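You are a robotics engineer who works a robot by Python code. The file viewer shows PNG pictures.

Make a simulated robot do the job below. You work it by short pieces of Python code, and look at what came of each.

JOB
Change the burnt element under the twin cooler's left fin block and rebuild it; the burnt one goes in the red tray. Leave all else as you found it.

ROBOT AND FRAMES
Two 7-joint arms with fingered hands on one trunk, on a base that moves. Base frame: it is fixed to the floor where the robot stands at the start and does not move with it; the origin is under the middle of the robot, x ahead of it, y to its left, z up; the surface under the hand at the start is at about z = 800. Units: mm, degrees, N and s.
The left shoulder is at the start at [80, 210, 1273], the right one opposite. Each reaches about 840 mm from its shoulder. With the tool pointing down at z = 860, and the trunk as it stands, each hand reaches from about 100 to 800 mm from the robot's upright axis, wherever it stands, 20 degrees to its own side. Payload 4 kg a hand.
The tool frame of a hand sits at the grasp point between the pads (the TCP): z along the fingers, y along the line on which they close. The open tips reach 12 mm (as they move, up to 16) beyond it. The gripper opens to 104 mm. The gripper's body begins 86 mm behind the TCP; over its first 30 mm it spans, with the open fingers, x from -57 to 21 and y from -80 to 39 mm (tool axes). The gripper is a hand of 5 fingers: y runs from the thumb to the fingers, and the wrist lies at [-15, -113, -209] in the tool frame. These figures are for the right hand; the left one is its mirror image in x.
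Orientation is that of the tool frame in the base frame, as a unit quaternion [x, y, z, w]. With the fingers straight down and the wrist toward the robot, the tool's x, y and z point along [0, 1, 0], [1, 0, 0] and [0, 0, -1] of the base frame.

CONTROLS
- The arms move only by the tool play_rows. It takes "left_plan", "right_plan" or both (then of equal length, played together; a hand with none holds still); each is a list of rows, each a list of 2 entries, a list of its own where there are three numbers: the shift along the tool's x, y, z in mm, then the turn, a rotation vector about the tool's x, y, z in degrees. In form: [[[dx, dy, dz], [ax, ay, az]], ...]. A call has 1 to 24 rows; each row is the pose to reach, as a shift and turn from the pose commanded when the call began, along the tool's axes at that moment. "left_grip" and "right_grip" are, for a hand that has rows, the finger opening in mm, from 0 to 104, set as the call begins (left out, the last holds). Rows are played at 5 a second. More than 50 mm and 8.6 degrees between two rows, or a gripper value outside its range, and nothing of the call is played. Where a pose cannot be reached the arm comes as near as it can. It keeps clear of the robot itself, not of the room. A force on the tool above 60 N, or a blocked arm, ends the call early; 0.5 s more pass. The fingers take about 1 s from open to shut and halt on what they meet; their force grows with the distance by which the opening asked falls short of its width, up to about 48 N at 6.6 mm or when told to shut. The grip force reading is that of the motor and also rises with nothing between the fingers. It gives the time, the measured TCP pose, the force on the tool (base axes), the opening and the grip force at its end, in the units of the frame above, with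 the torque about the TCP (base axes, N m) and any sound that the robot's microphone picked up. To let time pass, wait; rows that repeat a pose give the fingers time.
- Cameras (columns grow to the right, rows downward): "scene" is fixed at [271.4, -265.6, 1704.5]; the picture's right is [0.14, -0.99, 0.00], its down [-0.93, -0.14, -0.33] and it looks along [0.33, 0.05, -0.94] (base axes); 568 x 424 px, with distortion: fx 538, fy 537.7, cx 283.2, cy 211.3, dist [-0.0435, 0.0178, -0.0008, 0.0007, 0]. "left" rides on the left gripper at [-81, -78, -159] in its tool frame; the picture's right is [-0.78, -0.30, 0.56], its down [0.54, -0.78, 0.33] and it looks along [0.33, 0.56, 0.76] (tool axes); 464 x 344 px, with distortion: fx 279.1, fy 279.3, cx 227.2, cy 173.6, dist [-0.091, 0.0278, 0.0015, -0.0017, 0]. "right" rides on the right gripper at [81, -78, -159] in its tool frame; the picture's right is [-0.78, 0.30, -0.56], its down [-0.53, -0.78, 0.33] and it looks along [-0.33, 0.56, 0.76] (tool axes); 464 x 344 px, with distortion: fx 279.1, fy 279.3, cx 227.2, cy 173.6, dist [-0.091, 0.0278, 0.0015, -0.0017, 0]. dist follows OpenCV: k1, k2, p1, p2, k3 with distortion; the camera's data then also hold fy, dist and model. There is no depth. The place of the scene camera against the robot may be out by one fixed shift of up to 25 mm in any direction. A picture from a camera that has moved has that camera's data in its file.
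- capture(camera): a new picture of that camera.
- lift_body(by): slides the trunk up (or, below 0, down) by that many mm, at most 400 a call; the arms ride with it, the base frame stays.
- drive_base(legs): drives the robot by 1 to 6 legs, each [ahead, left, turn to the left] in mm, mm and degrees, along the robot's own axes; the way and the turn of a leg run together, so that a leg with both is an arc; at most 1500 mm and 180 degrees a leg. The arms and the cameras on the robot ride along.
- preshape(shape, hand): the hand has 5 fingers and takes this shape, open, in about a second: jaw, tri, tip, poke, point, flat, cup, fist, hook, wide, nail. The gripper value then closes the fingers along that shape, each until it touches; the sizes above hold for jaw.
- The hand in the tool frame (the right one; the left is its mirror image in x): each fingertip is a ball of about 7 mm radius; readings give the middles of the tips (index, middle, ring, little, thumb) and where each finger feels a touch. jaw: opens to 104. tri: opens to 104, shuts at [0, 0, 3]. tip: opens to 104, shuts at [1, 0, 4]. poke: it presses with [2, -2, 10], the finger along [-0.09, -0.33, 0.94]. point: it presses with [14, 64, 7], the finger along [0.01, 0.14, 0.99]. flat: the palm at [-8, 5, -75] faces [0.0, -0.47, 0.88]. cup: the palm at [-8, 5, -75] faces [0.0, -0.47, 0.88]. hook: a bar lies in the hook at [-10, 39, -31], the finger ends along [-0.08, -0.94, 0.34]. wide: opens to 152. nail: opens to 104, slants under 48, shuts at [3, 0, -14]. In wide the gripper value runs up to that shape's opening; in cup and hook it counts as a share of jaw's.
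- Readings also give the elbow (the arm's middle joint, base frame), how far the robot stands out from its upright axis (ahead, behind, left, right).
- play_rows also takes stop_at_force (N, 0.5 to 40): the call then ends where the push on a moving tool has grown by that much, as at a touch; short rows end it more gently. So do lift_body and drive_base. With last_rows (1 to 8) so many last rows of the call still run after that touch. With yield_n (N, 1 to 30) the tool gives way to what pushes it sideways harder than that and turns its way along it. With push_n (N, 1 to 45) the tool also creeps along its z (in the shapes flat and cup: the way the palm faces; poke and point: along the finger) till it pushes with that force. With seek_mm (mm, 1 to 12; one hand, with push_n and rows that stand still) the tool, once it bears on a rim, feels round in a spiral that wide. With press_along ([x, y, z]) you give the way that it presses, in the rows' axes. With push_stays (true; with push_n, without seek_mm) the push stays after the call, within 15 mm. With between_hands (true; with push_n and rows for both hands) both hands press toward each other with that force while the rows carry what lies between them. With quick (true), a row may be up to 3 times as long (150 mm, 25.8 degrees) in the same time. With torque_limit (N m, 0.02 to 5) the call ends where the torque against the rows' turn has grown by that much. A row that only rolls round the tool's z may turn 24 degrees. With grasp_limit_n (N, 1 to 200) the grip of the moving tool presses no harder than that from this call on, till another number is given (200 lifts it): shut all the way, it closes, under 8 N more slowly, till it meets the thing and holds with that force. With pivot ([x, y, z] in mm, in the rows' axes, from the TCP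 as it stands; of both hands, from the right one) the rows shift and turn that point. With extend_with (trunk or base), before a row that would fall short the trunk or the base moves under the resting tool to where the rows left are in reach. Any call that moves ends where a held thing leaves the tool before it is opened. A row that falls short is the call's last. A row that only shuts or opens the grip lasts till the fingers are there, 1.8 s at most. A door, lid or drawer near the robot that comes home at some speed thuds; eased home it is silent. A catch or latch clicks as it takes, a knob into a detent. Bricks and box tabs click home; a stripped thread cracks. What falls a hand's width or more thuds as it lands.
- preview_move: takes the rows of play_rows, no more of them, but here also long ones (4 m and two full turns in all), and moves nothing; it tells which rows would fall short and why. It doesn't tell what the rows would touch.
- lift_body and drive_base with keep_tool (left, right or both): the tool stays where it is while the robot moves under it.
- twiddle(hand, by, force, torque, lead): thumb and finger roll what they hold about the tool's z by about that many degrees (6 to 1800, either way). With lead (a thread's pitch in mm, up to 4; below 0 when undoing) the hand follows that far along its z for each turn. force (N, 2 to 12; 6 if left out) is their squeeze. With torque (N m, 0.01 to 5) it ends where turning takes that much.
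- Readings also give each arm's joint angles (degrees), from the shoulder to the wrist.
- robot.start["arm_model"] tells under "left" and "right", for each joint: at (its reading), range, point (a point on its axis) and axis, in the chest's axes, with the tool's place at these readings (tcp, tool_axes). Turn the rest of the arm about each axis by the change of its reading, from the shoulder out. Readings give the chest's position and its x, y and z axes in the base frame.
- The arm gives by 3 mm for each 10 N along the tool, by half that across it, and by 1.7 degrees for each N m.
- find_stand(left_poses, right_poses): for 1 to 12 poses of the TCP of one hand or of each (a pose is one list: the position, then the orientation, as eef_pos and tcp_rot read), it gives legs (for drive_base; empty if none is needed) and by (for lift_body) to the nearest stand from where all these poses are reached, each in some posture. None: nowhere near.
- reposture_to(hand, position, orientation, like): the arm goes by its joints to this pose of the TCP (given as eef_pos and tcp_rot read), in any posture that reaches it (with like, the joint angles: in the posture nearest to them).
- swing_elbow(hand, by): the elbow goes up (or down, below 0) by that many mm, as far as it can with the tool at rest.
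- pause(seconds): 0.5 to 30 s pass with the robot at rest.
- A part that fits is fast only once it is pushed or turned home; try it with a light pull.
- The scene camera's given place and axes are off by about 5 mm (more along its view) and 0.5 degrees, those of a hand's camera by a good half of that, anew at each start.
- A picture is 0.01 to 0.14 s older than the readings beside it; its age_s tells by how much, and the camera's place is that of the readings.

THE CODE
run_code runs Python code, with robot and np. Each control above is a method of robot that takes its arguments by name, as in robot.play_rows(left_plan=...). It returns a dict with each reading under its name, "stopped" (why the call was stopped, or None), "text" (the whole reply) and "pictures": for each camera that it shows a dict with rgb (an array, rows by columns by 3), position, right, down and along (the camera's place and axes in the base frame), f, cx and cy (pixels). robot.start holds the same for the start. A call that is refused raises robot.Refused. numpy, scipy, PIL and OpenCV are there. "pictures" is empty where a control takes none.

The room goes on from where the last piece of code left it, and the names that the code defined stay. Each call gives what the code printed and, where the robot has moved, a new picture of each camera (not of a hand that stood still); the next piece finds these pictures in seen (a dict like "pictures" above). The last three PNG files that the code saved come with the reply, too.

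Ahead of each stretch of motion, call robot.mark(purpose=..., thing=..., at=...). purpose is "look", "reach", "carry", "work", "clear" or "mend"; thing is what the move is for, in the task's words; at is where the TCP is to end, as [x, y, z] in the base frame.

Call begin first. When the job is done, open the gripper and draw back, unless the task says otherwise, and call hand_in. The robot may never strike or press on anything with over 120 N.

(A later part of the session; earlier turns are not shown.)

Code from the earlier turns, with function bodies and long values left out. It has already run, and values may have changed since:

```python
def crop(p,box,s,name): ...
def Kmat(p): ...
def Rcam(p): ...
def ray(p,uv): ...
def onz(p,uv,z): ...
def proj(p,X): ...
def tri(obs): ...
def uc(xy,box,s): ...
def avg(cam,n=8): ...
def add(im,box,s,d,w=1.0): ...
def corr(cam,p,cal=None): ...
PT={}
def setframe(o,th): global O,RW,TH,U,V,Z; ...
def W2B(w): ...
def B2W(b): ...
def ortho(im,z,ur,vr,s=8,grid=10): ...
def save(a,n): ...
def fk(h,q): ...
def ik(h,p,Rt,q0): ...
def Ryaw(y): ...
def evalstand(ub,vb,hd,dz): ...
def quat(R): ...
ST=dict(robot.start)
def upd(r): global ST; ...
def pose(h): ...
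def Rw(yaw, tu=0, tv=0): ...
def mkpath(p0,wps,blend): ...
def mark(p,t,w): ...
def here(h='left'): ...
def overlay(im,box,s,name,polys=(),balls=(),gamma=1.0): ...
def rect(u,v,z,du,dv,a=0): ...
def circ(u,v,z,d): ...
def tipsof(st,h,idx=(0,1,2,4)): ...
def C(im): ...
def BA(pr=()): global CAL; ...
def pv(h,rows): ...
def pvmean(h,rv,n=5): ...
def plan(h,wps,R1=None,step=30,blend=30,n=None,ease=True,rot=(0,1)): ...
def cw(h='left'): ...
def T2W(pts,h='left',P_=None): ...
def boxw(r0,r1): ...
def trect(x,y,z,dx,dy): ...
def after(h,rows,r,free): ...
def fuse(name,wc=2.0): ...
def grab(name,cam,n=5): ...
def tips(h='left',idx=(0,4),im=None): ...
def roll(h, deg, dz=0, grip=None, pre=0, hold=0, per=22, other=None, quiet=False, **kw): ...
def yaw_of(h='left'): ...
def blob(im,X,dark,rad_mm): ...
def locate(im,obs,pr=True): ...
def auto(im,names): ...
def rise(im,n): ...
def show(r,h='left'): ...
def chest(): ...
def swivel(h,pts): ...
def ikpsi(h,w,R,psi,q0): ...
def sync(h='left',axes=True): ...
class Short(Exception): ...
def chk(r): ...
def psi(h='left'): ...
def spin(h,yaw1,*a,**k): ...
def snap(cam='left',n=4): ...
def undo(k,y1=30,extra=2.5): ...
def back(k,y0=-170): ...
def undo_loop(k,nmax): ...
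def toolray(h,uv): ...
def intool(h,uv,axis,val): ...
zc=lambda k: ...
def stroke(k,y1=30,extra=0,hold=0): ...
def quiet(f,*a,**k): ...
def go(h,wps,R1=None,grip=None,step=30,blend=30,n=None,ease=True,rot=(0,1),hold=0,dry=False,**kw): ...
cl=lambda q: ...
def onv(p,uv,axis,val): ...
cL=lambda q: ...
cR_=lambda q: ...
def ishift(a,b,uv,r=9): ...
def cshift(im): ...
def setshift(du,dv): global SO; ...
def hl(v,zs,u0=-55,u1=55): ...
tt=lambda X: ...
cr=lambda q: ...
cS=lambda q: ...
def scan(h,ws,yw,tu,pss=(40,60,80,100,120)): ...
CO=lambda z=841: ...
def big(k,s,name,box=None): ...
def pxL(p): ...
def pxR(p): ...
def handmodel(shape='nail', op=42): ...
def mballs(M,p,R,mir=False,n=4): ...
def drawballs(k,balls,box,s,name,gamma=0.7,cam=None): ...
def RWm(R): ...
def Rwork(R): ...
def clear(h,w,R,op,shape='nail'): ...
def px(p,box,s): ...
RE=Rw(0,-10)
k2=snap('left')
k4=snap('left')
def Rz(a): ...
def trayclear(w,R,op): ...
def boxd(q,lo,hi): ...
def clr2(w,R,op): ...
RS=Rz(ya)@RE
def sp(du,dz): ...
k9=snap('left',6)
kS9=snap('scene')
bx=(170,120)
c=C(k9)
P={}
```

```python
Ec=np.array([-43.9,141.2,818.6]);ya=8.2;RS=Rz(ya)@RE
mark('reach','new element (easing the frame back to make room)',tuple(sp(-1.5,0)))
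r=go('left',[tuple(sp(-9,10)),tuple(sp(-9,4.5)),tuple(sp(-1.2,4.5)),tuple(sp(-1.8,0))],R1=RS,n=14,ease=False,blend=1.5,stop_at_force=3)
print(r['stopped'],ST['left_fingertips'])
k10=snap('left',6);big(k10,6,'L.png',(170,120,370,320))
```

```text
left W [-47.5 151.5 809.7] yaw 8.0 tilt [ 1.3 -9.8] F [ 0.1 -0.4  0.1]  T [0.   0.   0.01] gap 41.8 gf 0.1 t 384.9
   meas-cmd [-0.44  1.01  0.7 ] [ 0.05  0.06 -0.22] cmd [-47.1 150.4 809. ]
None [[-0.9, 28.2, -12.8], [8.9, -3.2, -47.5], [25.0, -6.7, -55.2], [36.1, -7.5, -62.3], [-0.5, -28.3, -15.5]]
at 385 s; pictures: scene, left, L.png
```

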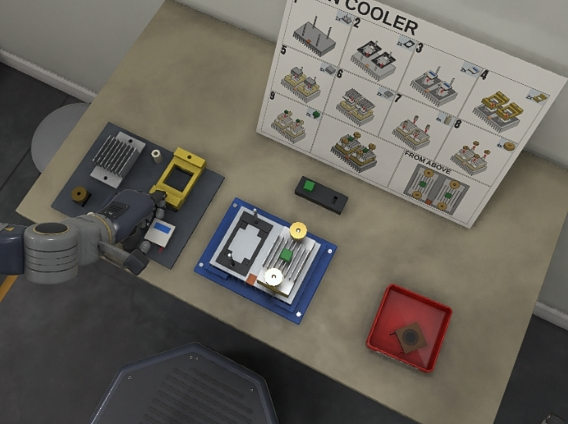

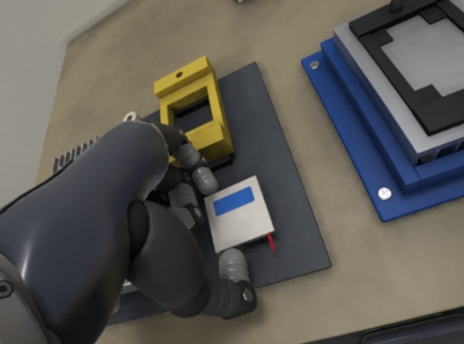

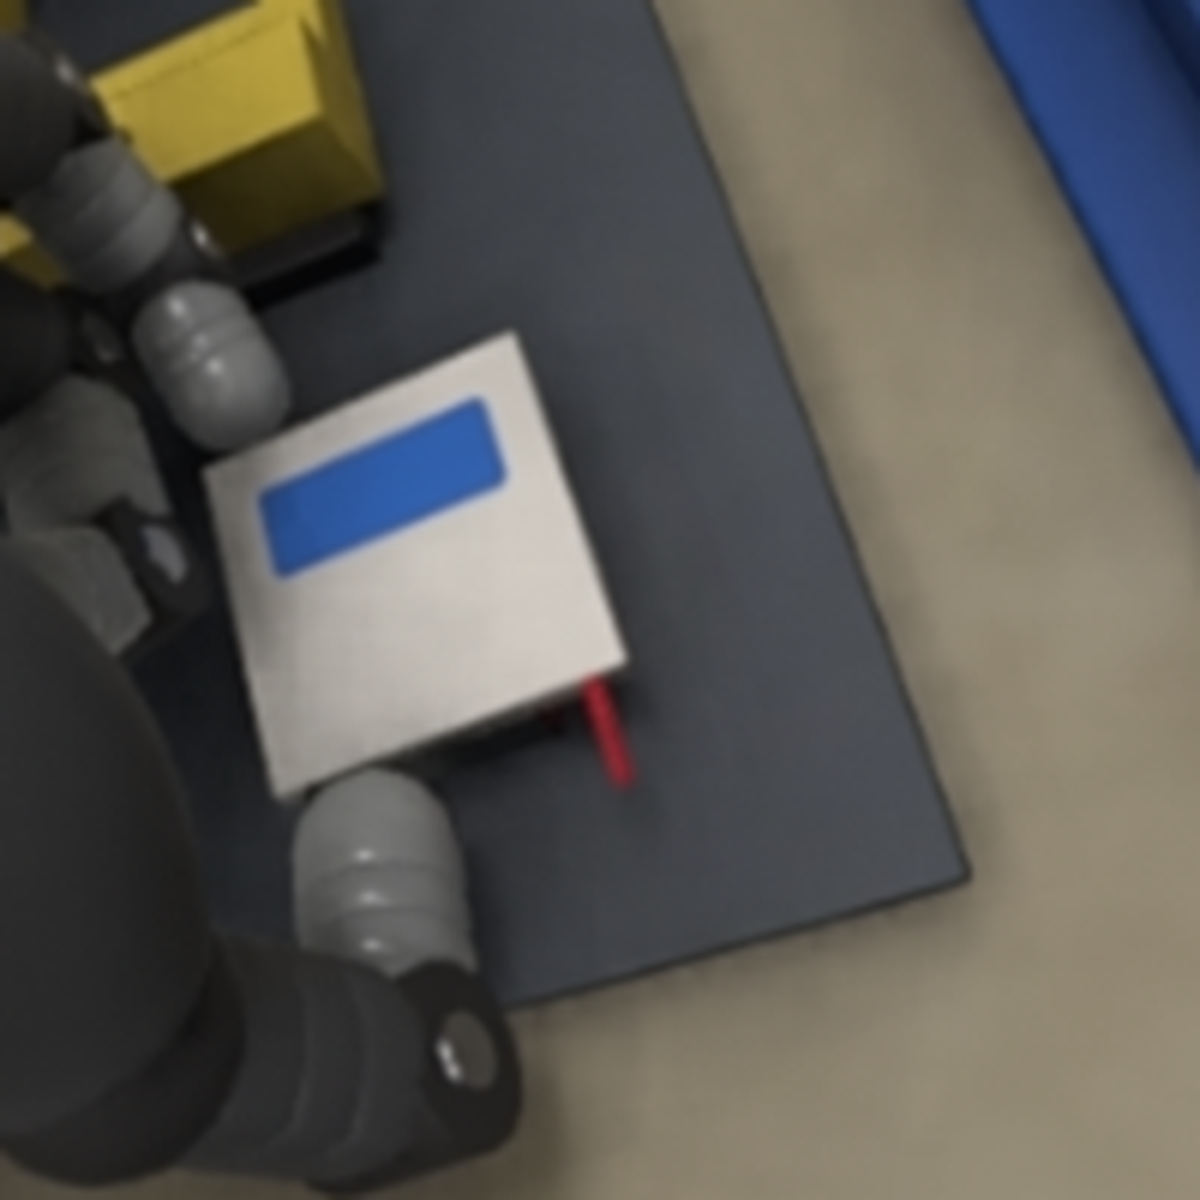

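```python
print(auto(k10,['scrFL','scrBL']))
def ecorn(k,pts,bx,s,z):
    c=C(k);P={nm:B2W(onz(c,px(p,bx,s),z)) for nm,p in pts.items()}
    for nm in P: print(nm,np.round(P[nm],1),end='; ')
    print()
    for a,b,o in(('FR','BR',0),('FL','BL',0),('BR','BL',90),('FR','FL',90)):
        if a in P and b in P:
            d=P[b]-P[a];print(a,b,'len %.1f ang %.1f'%(np.linalg.norm(d),np.degrees(np.arctan2(d[1],d[0]))-o),end='; ')
    print();return P
P=ecorn(k10,{'BL':(202,470),'BR':(513,331),'FR':(628,660),'FL':(279,803)},(170,120),6,818.9)
print(np.mean(list(P.values()),0))
c=C(k10);print(B2W(onz(c,px((317,117),(170,120),6),831.1)),B2W(onz(c,px((383,195),(170,120),6),812.1)))
print(tips('left',(0,4),k10), [np.round(B2W(t[0]),1) for t in tips('left',(0,4),k10)])
```

```text
2 features
L_86 located TCP [-47.84 151.26 809.81] shift [-0.52  0.51  0.44] res [ 0.   0.2 -0.1 -0.2]
[-47.84265833 151.25573137 809.80873309]
BL [-26.  163.9 818.9]; BR [-23.6 123.5 818.9]; FR [-63.8 120.8 818.9]; FL [-67.  160.8 818.9]; 
FR BR len 40.3 ang 3.8; FL BL len 41.1 ang 4.4; BR BL len 40.5 ang 3.4; FR FL len 40.1 ang 4.6; 
[-45.10865285 142.26438409 818.9       ]
[  6.04550093 136.86409756 831.1       ] [  5.84058178 136.64324494 812.1       ]
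[(array([552.61568103,  -8.07453526, 822.09883397]), 7.0), (array([497.22836756,   3.10156528, 824.75218739]), 7.0)] [array([-19.6, 156.1, 822.1]), array([-75.6, 148.9, 824.8])]
at 385 s; pictures: none, as the robot has not moved
```

```python
RS=Rz(4.3)@RE
r=go('left',[(-45.2,151.1,809.3)],R1=RS,n=2,ease=False)
mark('work','new element: pinch with the nails',(-45.2,151.1,809.3))
r=robot.play_rows(left_plan=[[[0,0,0],[0,0,0]]]*4,left_grip=0,grasp_limit_n=6);upd(r);show(r)
print(ST['left_fingertips'])
k11=snap('left',6);big(k11,6,'L.png',(150,110,350,320))
```

```text
left W [-48.2 151.1 810.4] yaw 4.3 tilt [ 0.5 -9.9] F [-0.1 -1.1 -0.1]  T [ 0.01 -0.01 -0.02] gap 41.8 gf 0.0 t 385.7
   meas-cmd [-3.02  0.01  1.1 ] [-0.02  0.21 -0.02] cmd [-45.2 151.1 809.3]
left W [-47.9 150.7 810.7] yaw 4.4 tilt [ 0.6 -9.8] F [-0.1 -0.   0.5] Fm [-0.1  0.3  0.9] T [ 0.01 -0.02 -0.01] gap 34.1 gf 6.0 t 387.5
   | left_touch: [[1.6, 18.7, -7.7], -, -, -, [2.2, -21.0, -7.2]]
[[-1.9, 23.8, -14.0], [8.6, -4.4, -57.1], [25.2, -5.3, -64.3], [35.8, -7.5, -68.5], [-1.9, -25.3, -15.2]]
at 387 s; pictures: scene, left, L.png
```

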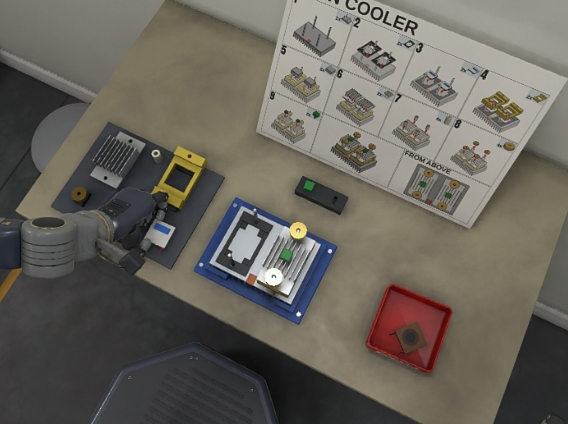

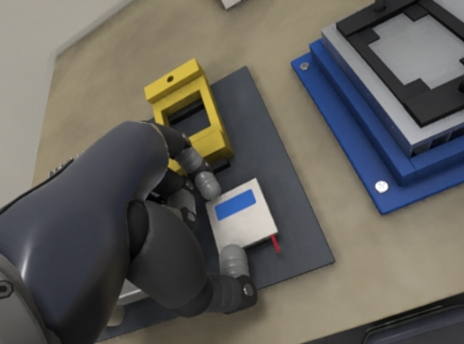

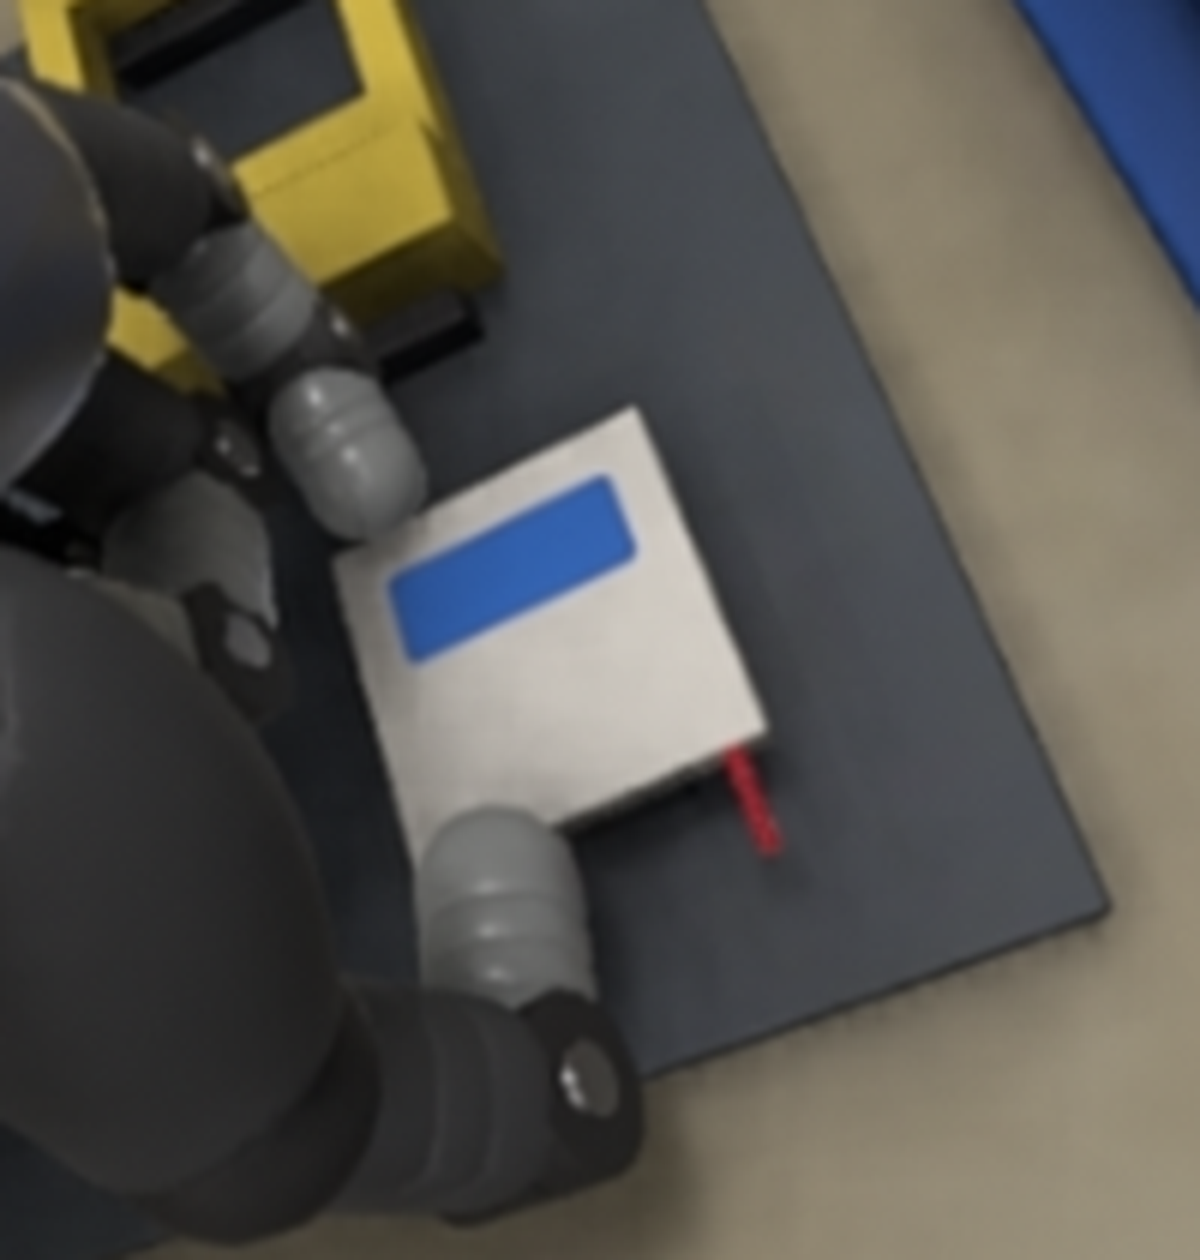

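```python
sync('left');w=cw('left')
mark('carry','new element',(0,10,832))
r=go('left',[(w[0],w[1],840),(w[0]+5,w[1]-20,915),(0,30,930),(0,10.4,912),(0,10.4,852)],R1=RE,n=20,blend=12,rot=(0.2,0.6))
sync('left')
k12=snap('left',6);big(k12,6,'L.png',(150,110,350,320))
```

```text
sync left [-45.16 151.26 809.5 ] yaw 4.3 tilt [  0.74 -10.  ] vs tracked [0.04 0.16 0.2 ] vs meas [ 2.71  0.56 -1.2 ]
left W [  0.   10.7 851. ] yaw 0.3 tilt [-0.  -9.8] F [ 0.5 -0.7 -1. ]  T [-0.01 -0.01 -0.02] gap 34.1 gf 6.1 t 392.0
   | left_touch: [[3.1, 18.6, -8.0], -, -, -, [1.9, -21.6, -6.7]]
   meas-cmd [ 0.03  0.26 -1.  ] [0.13 0.05 0.27] cmd [  0.   10.4 852. ]
sync left [ -0.06  10.26 851.81] yaw 0.02 tilt [ 0.06 -9.9 ] vs tracked [-0.06 -0.14 -0.19] vs meas [-0.09 -0.4   0.81]
at 392 s; pictures: scene, left, L.png
```

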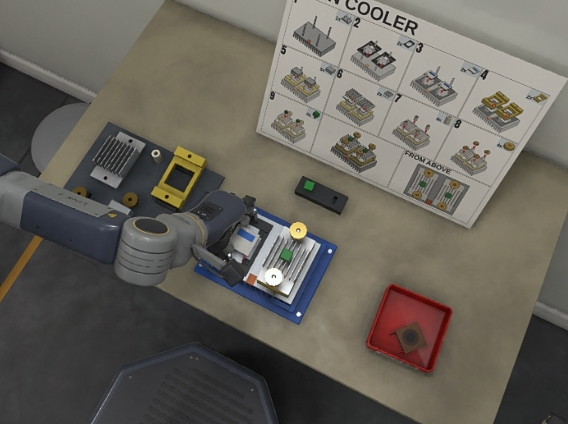

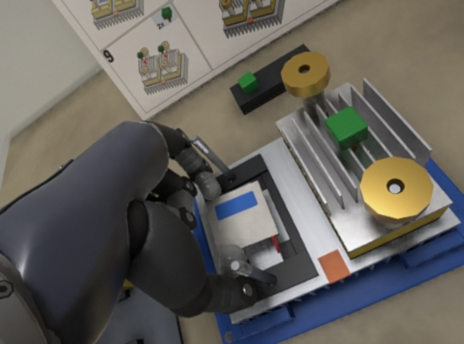

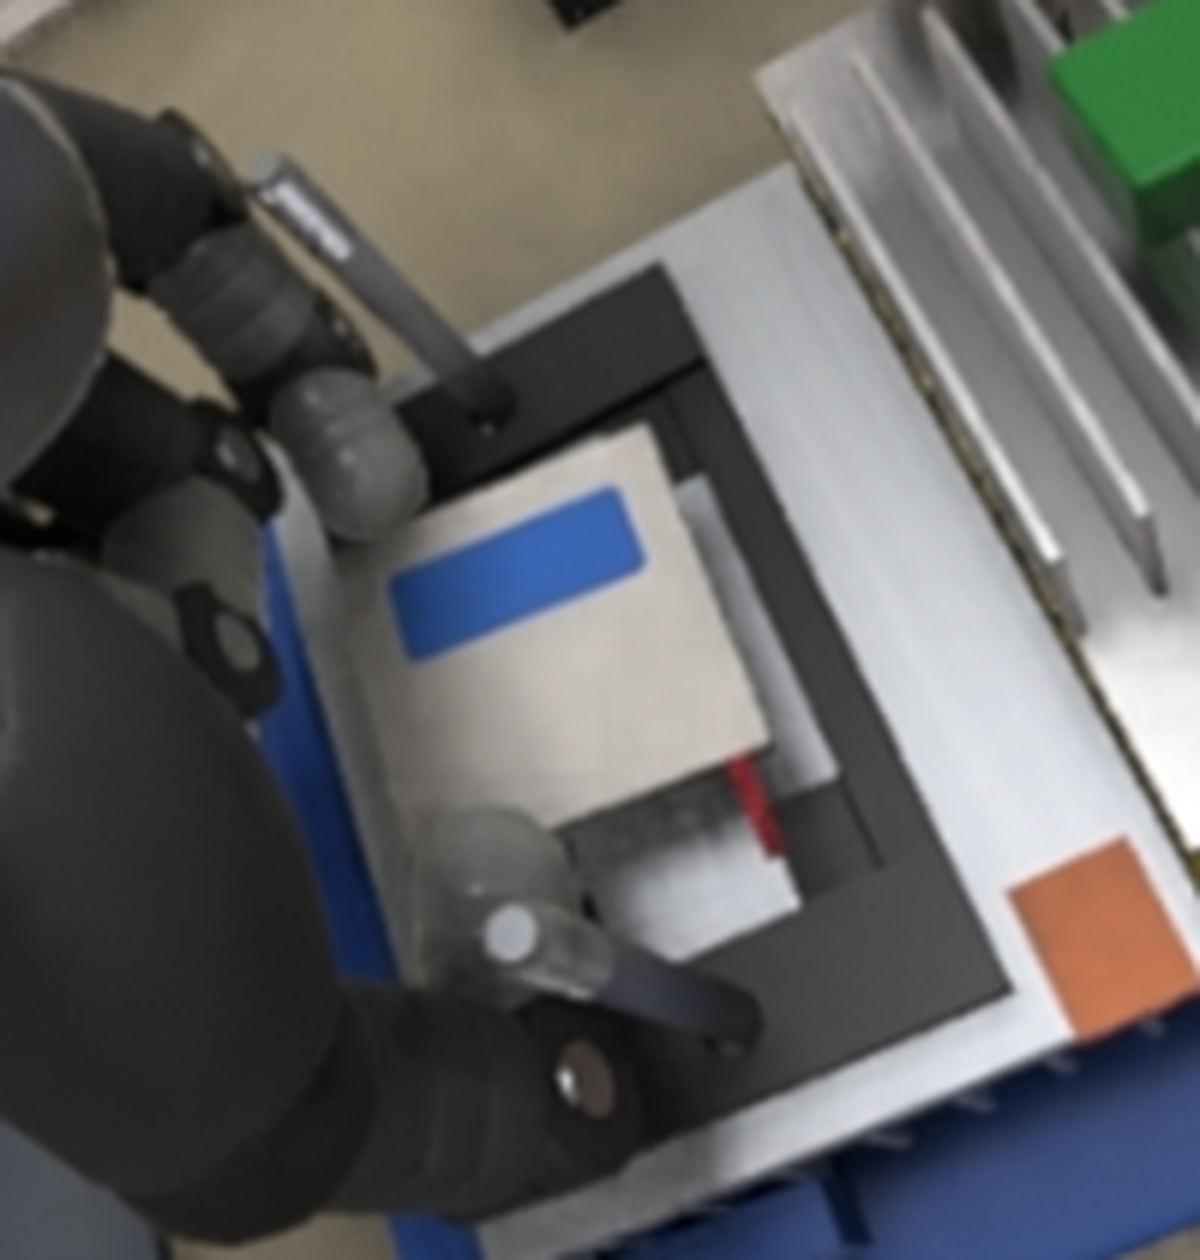

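```python
bx=(150,110)
t11=auto(k11,['scrFL','scrBL'])
P=ecorn(k11,{'BL':(333,560),'BR':(635,406),'FR':(769,732)},bx,6,818.9)
cen=(P['BL']+P['FR'])/2;print('rel',Rz(-4.3)@(cen-t11))
t12=auto(k12,['scrFL','scrFR','orange'])
Q=ecorn(k12,{'BR':(705,471),'FR':(840,775)},bx,6,838.3)
c=C(k12)
for nm,p,z in [('sF',(511,933),901),('sB',(268,172),901),('gFR',(1015,990),840.6),('gBR',(660,260),840.6)]: print(nm,np.round(B2W(onz(c,px(p,bx,6),z)),1))
# burnt one in hand for comparison
t4=auto(k4,['scrFL','scrFR','orange'])
P4=ecorn(k4,{'BR':(626,400),'FR':(768,712)},bx,6,841)
Q4=ecorn(k2,{'BR':(643,410),'FR':(786,730)},bx,6,838.3)
big(k9,7,'L.png',(340,0,464,160));big(kS9,14,'S.png',(205,200,285,285))
```

```text
2 features
L_87 located TCP [-46.38 151.1  810.71] shift [-0.44  0.45  0.9 ] res [ 0.1  0.2 -0.2 -0.3]
BL [-27.5 162.2 818.9]; BR [-25.3 122.3 818.9]; FR [-65.9 120.3 818.9]; 
FR BR len 40.6 ang 2.8; BR BL len 39.9 ang 3.2; 
rel [-1.05338716 -9.80986847  8.19181916]
1 features
L_88 located TCP [  0.47  10.18 851.58] shift [ 0.29 -0.26 -0.01] res [ 0. -0.]
BR [ 19.3 -21.7 838.3]; FR [-21.8 -21.4 838.3]; 
FR BR len 41.1 ang -0.5; 
sF [-41.   -1.2 901. ]
sB [ 39.1  -1.5 901. ]
gFR [-49.7 -28.8 840.6]
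gBR [ 48.6 -28.2 840.6]
1 features
L_79 located TCP [  1.43   9.43 833.36] shift [ 1.44 -0.14  0.55] res [-0.  -0.1]
BR [ 21.9 -20.1 841. ]; FR [-18.2 -20.4 841. ]; 
FR BR len 40.0 ang 0.4; 
BR [ 20.8 -20.8 838.3]; FR [-20.3 -20.8 838.3]; 
FR BR len 41.1 ang 0.1;
at 392 s; pictures: L.png, S.png
```

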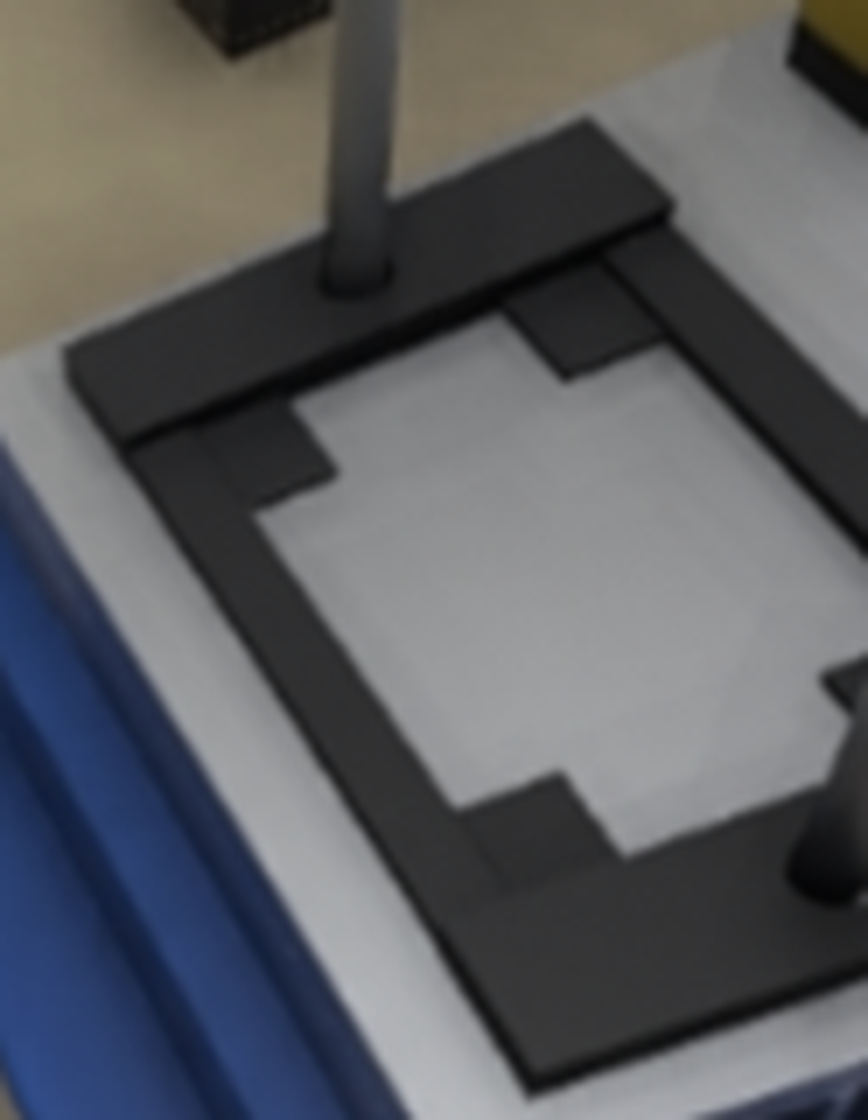

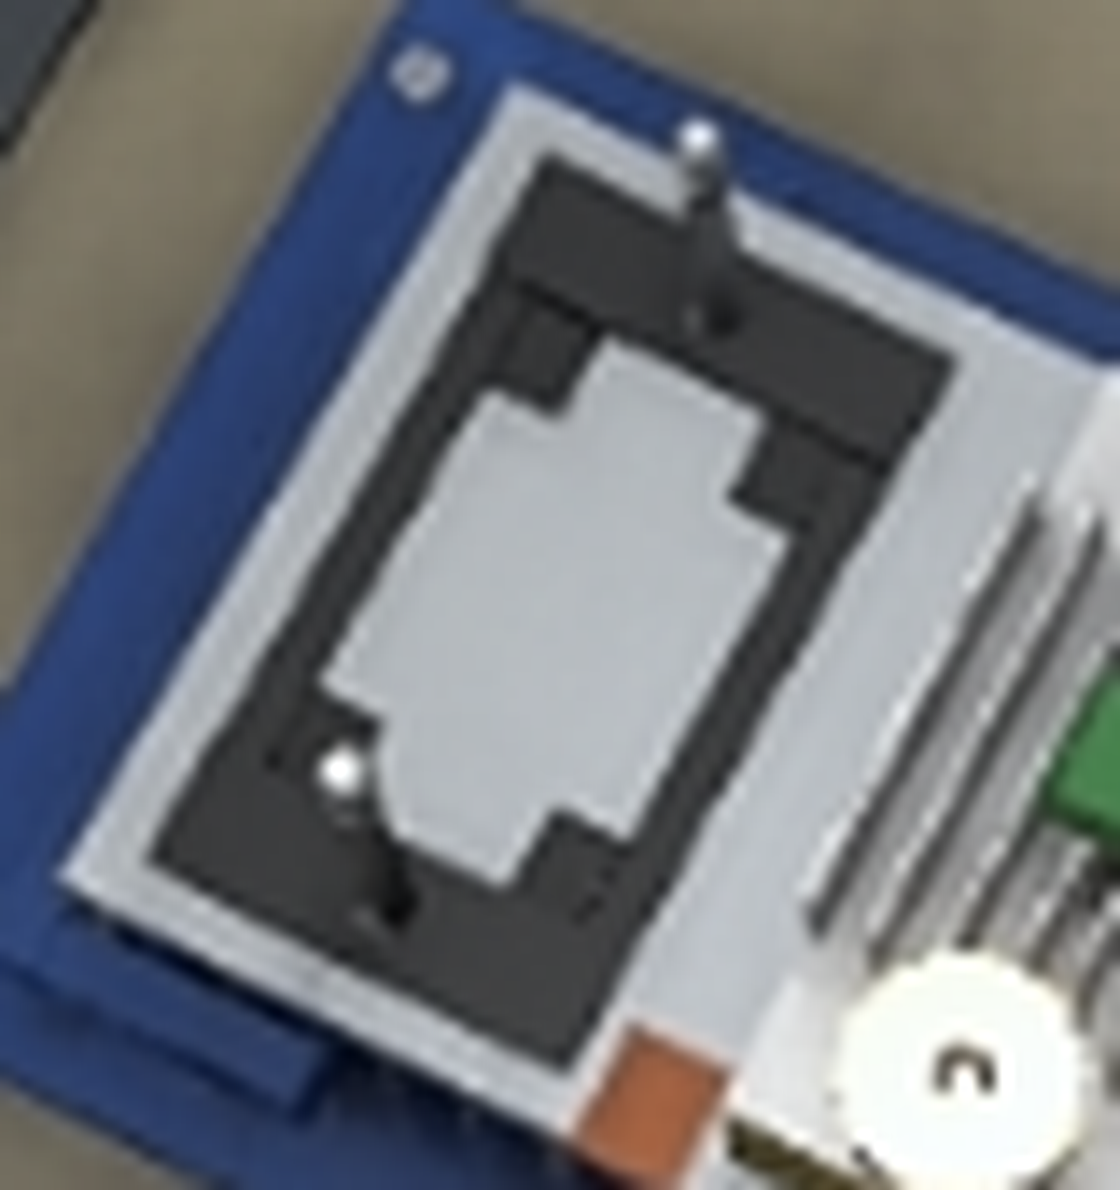

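```python
RP=Rz(1.4)@RE
mark('carry','new element into the pocket',(-0.7,9.3,832))
r=go('left',[(-0.7,9.3,846),(-0.7,9.3,831.5)],R1=RP,n=8,ease=False,blend=2,rot=(0,0.3),stop_at_force=2)
sync('left')
k13=snap('left',6);big(k13,6,'L.png',(150,110,350,320))
```

```text
left W [ -0.9  10.2 832.9] yaw 1.2 tilt [ 0.1 -9.7] F [0.4 0.7 0.6]  T [-0.02 -0.02  0.  ] gap 34.1 gf 5.9 t 394.3
   | left_touch: [[1.3, 19.7, -7.7], -, -, -, [1.8, -21.6, -6.6]]
   | stopped in row 8 (left hand): the force on the tool changed by as much as was asked; the commanded pose now lies on the row's line, as far along as the tool got
   meas-cmd [-0.19  0.95 -0.  ] [ 0.22  0.06 -0.23] cmd [ -0.7   9.3 832.9]
sync left [ -0.83   9.17 833.24] yaw 1.38 tilt [ 0.15 -9.97] vs tracked [-0.13 -0.13  0.34] vs meas [ 0.06 -1.07  0.34]
at 394 s; pictures: scene, left, L.png
```

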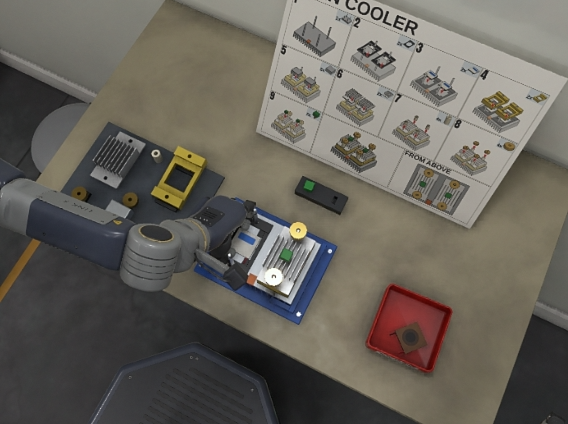

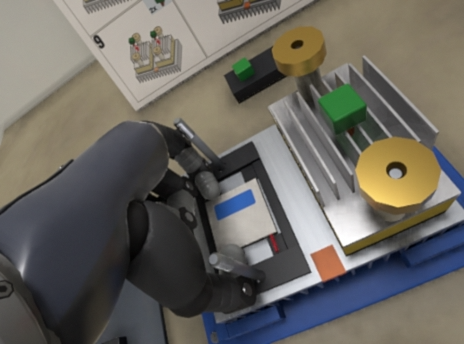

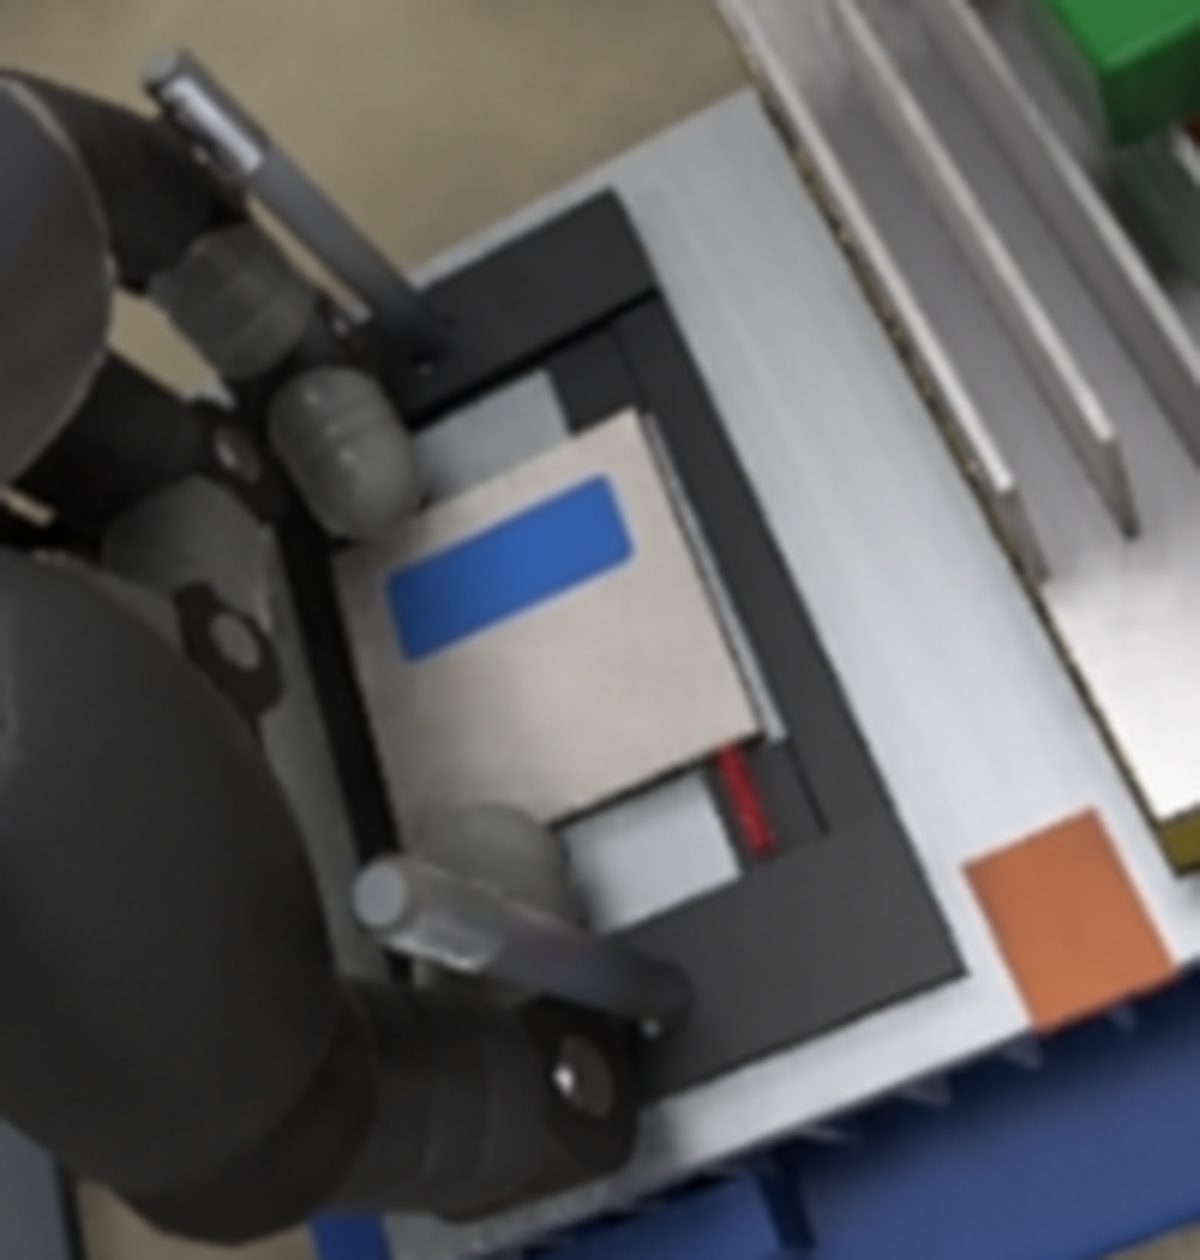

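```python
def relmeas(k,pts,bx=(150,110),s=6):
    c=C(k);return {nm:B2W(onz(c,px(p,bx,s),z)) for nm,(p,z) in pts.items()}
print(auto(k13,['scrFL','scrFR','orange']))
A=relmeas(k13,{'sF':((381,890),901),'sB':((166,70),901),'pBR':((648,412),837.5),'pFR':((785,738),838.4),'eBR':((633,408),841),'eFR':((762,733),841),'eBL':((334,557),841),'gFR':((968,972),840.6),'gBR':((610,187),840.6),'thumb':((491,882),848.3),'index':((358,480),847)})
for k_,v in A.items(): print(k_,np.round(v,1))
A2=relmeas(k2,{'sF':((397,893),901),'sB':((162,75),901),'pBR':((643,410),837.5),'pFR':((786,730),838.4),'eBR':((630,401),841),'eFR':((770,707),841),'eBL':((338,555),841)})
for k_,v in A2.items(): print(' old',k_,np.round(v,1))
big(k13,12,'L.png',(190,160,295,270))
kS13=snap('scene',8);big(kS13,16,'S.png',(215,210,280,275))
```

```text
1 features
L_89 located TCP [ -0.25   8.82 833.37] shift [ 0.56 -0.47 -0.01] res [ 0.  -0.1]
[ -0.24997576   8.81796547 833.36531264]
sF [-40.6  -2.  901. ]
sB [ 38.9  -2.1 901. ]
pBR [ 20.1 -21.6 837.5]
pFR [-21.6 -21.8 838.4]
eBR [ 19.4 -20.8 841. ]
eFR [-21.  -20.2 841. ]
eBL [ 19.8  18.8 841. ]
gFR [-49.4 -29.3 840.6]
gBR [ 48.8 -28.6 840.6]
thumb [-25.9   9.2 848.3]
index [ 23.9  11.  847. ]
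 old sF [-40.2  -1.1 901. ]
 old sB [ 39.9  -1.2 901. ]
 old pBR [ 21.3 -20.7 837.5]
 old pFR [-20.3 -20.9 838.4]
 old eBR [ 21.  -20.2 841. ]
 old eFR [-18.3 -20.7 841. ]
 old eBL [ 21.1  18.8 841. ]
at 394 s; pictures: L.png, S.png
```

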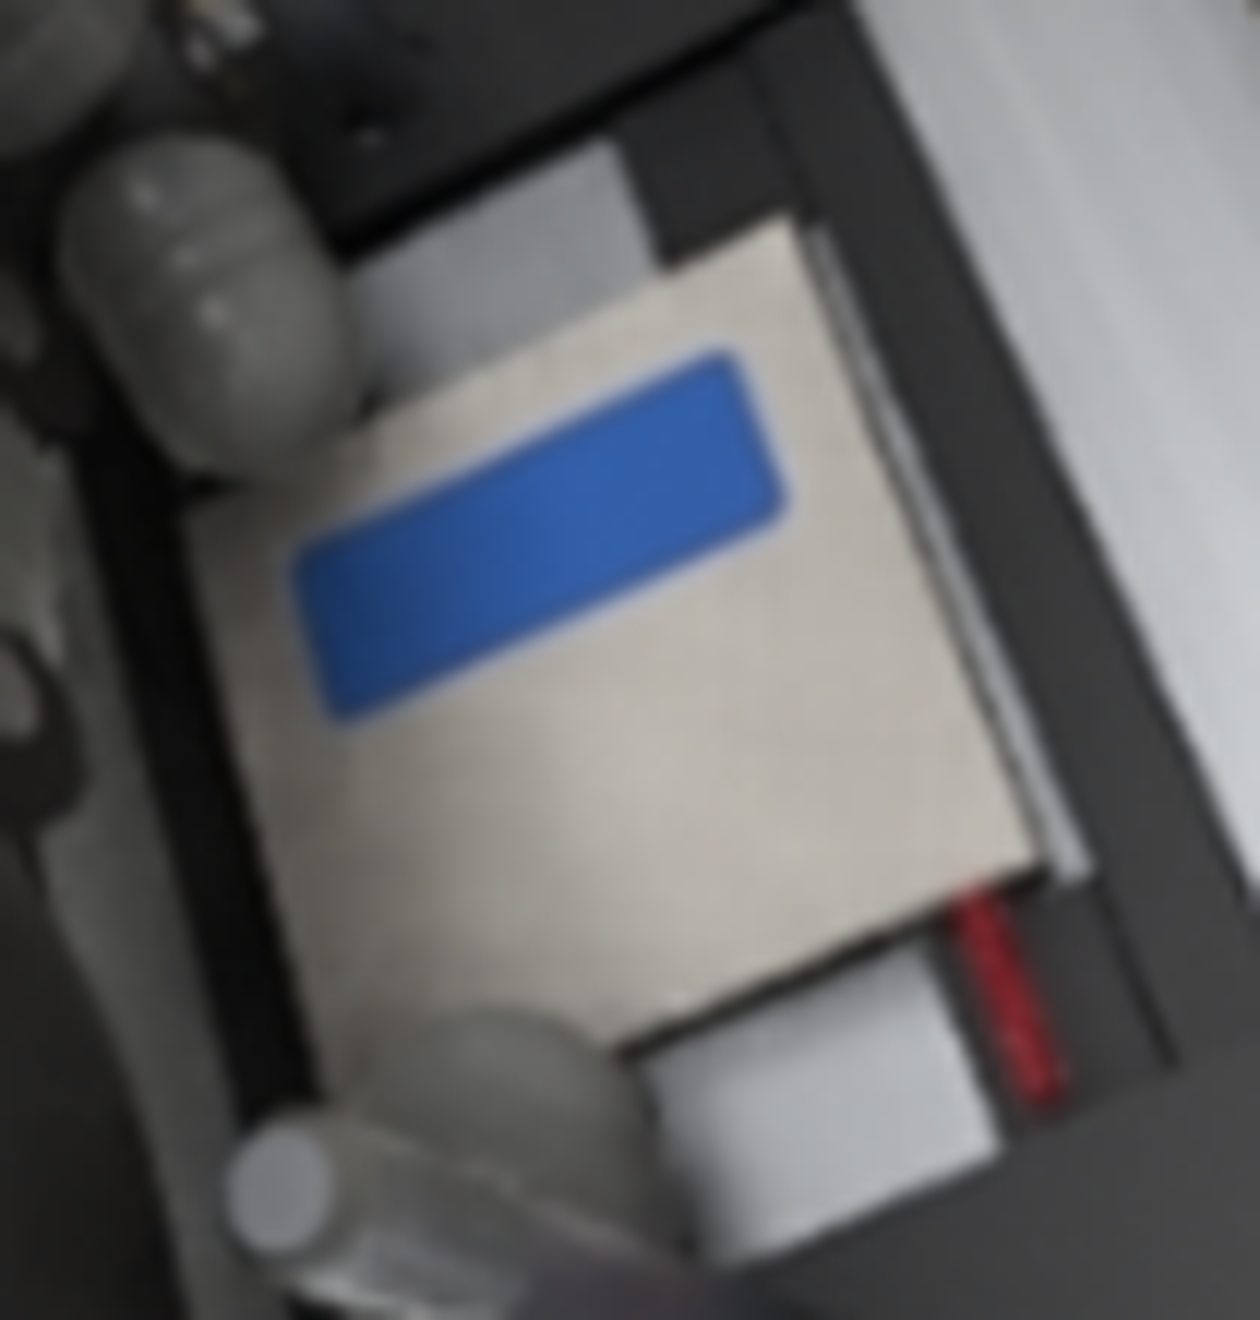

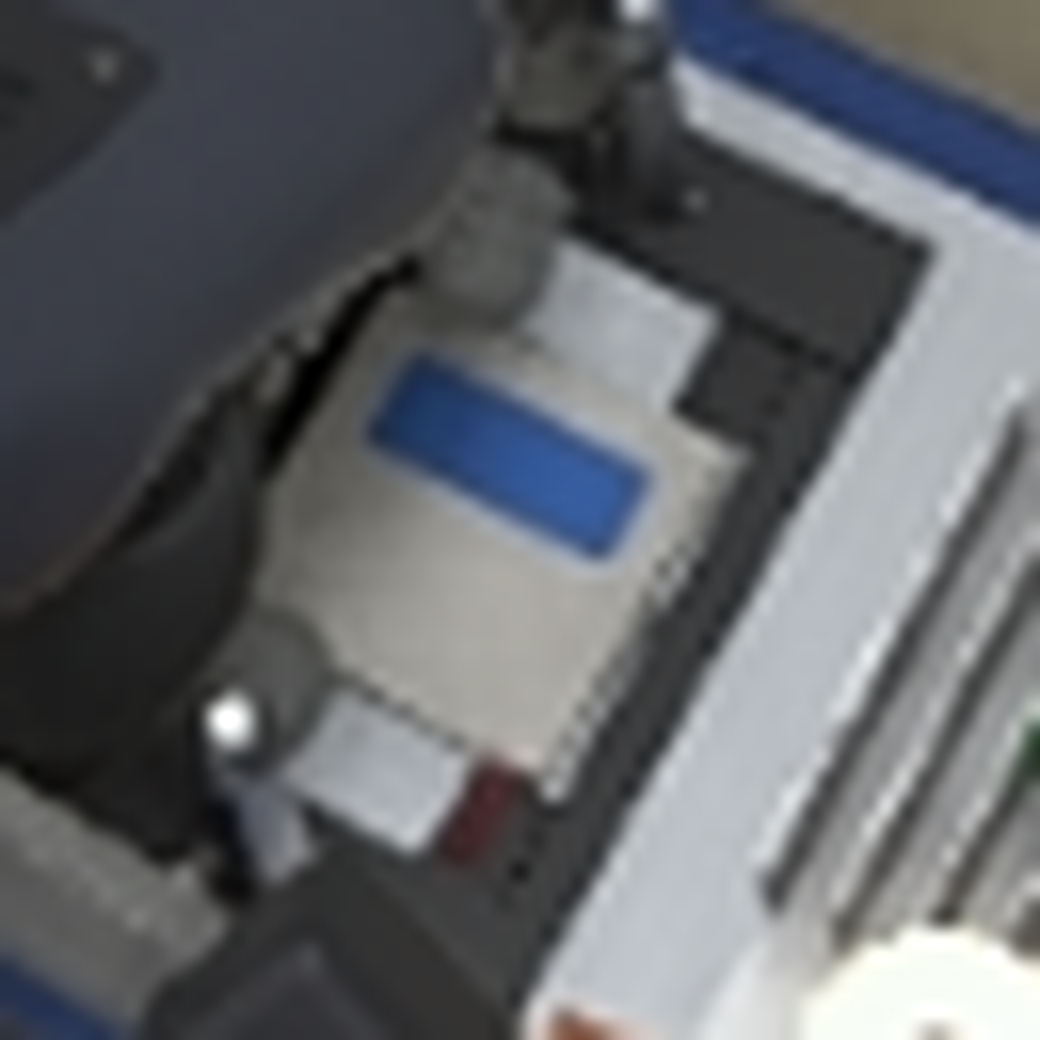

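```python
w=cw('left')
r=go('left',[(w[0]+0.1,w[1]-0.7,w[2]-0.9)],n=2,ease=False,hold=1)
k14=snap('left',6);big(k14,12,'L0.png',(190,160,295,270))
mark('clear','new element',(w[0],w[1]+1,900))
r=robot.play_rows(left_plan=[[[0,0,0],[0,0,0]]]*2,left_grip=41);upd(r);show(r)
k15=snap('left',6);big(k15,12,'L.png',(190,160,295,270))
```

```text
left W [  0.7   8.7 832.8] yaw 1.2 tilt [ 0.2 -9.9] F [0.  0.5 1. ]  T [0.03 0.02 0.01] gap 34.1 gf 6.0 t 395.1
   | left_touch: [[2.3, 20.6, -7.2], -, -, -, [2.1, -21.8, -8.6]]
   meas-cmd [1.43 0.2  0.46] [ 0.08 -0.05 -0.21] cmd [ -0.7   8.5 832.3]
left W [  0.6   8.7 833.3] yaw 1.2 tilt [ 0.2 -9.9] F [1.  0.1 3.3] Fm [ 0.6 -0.1  1.1] T [ 0.01  0.1  -0.03] gap 40.9 gf 0.1 t 396.4
   | left_touch: [-, -, -, -, [1.5, -33.0, -8.2]]
at 396 s; pictures: scene, left, L0.png, L.png
```

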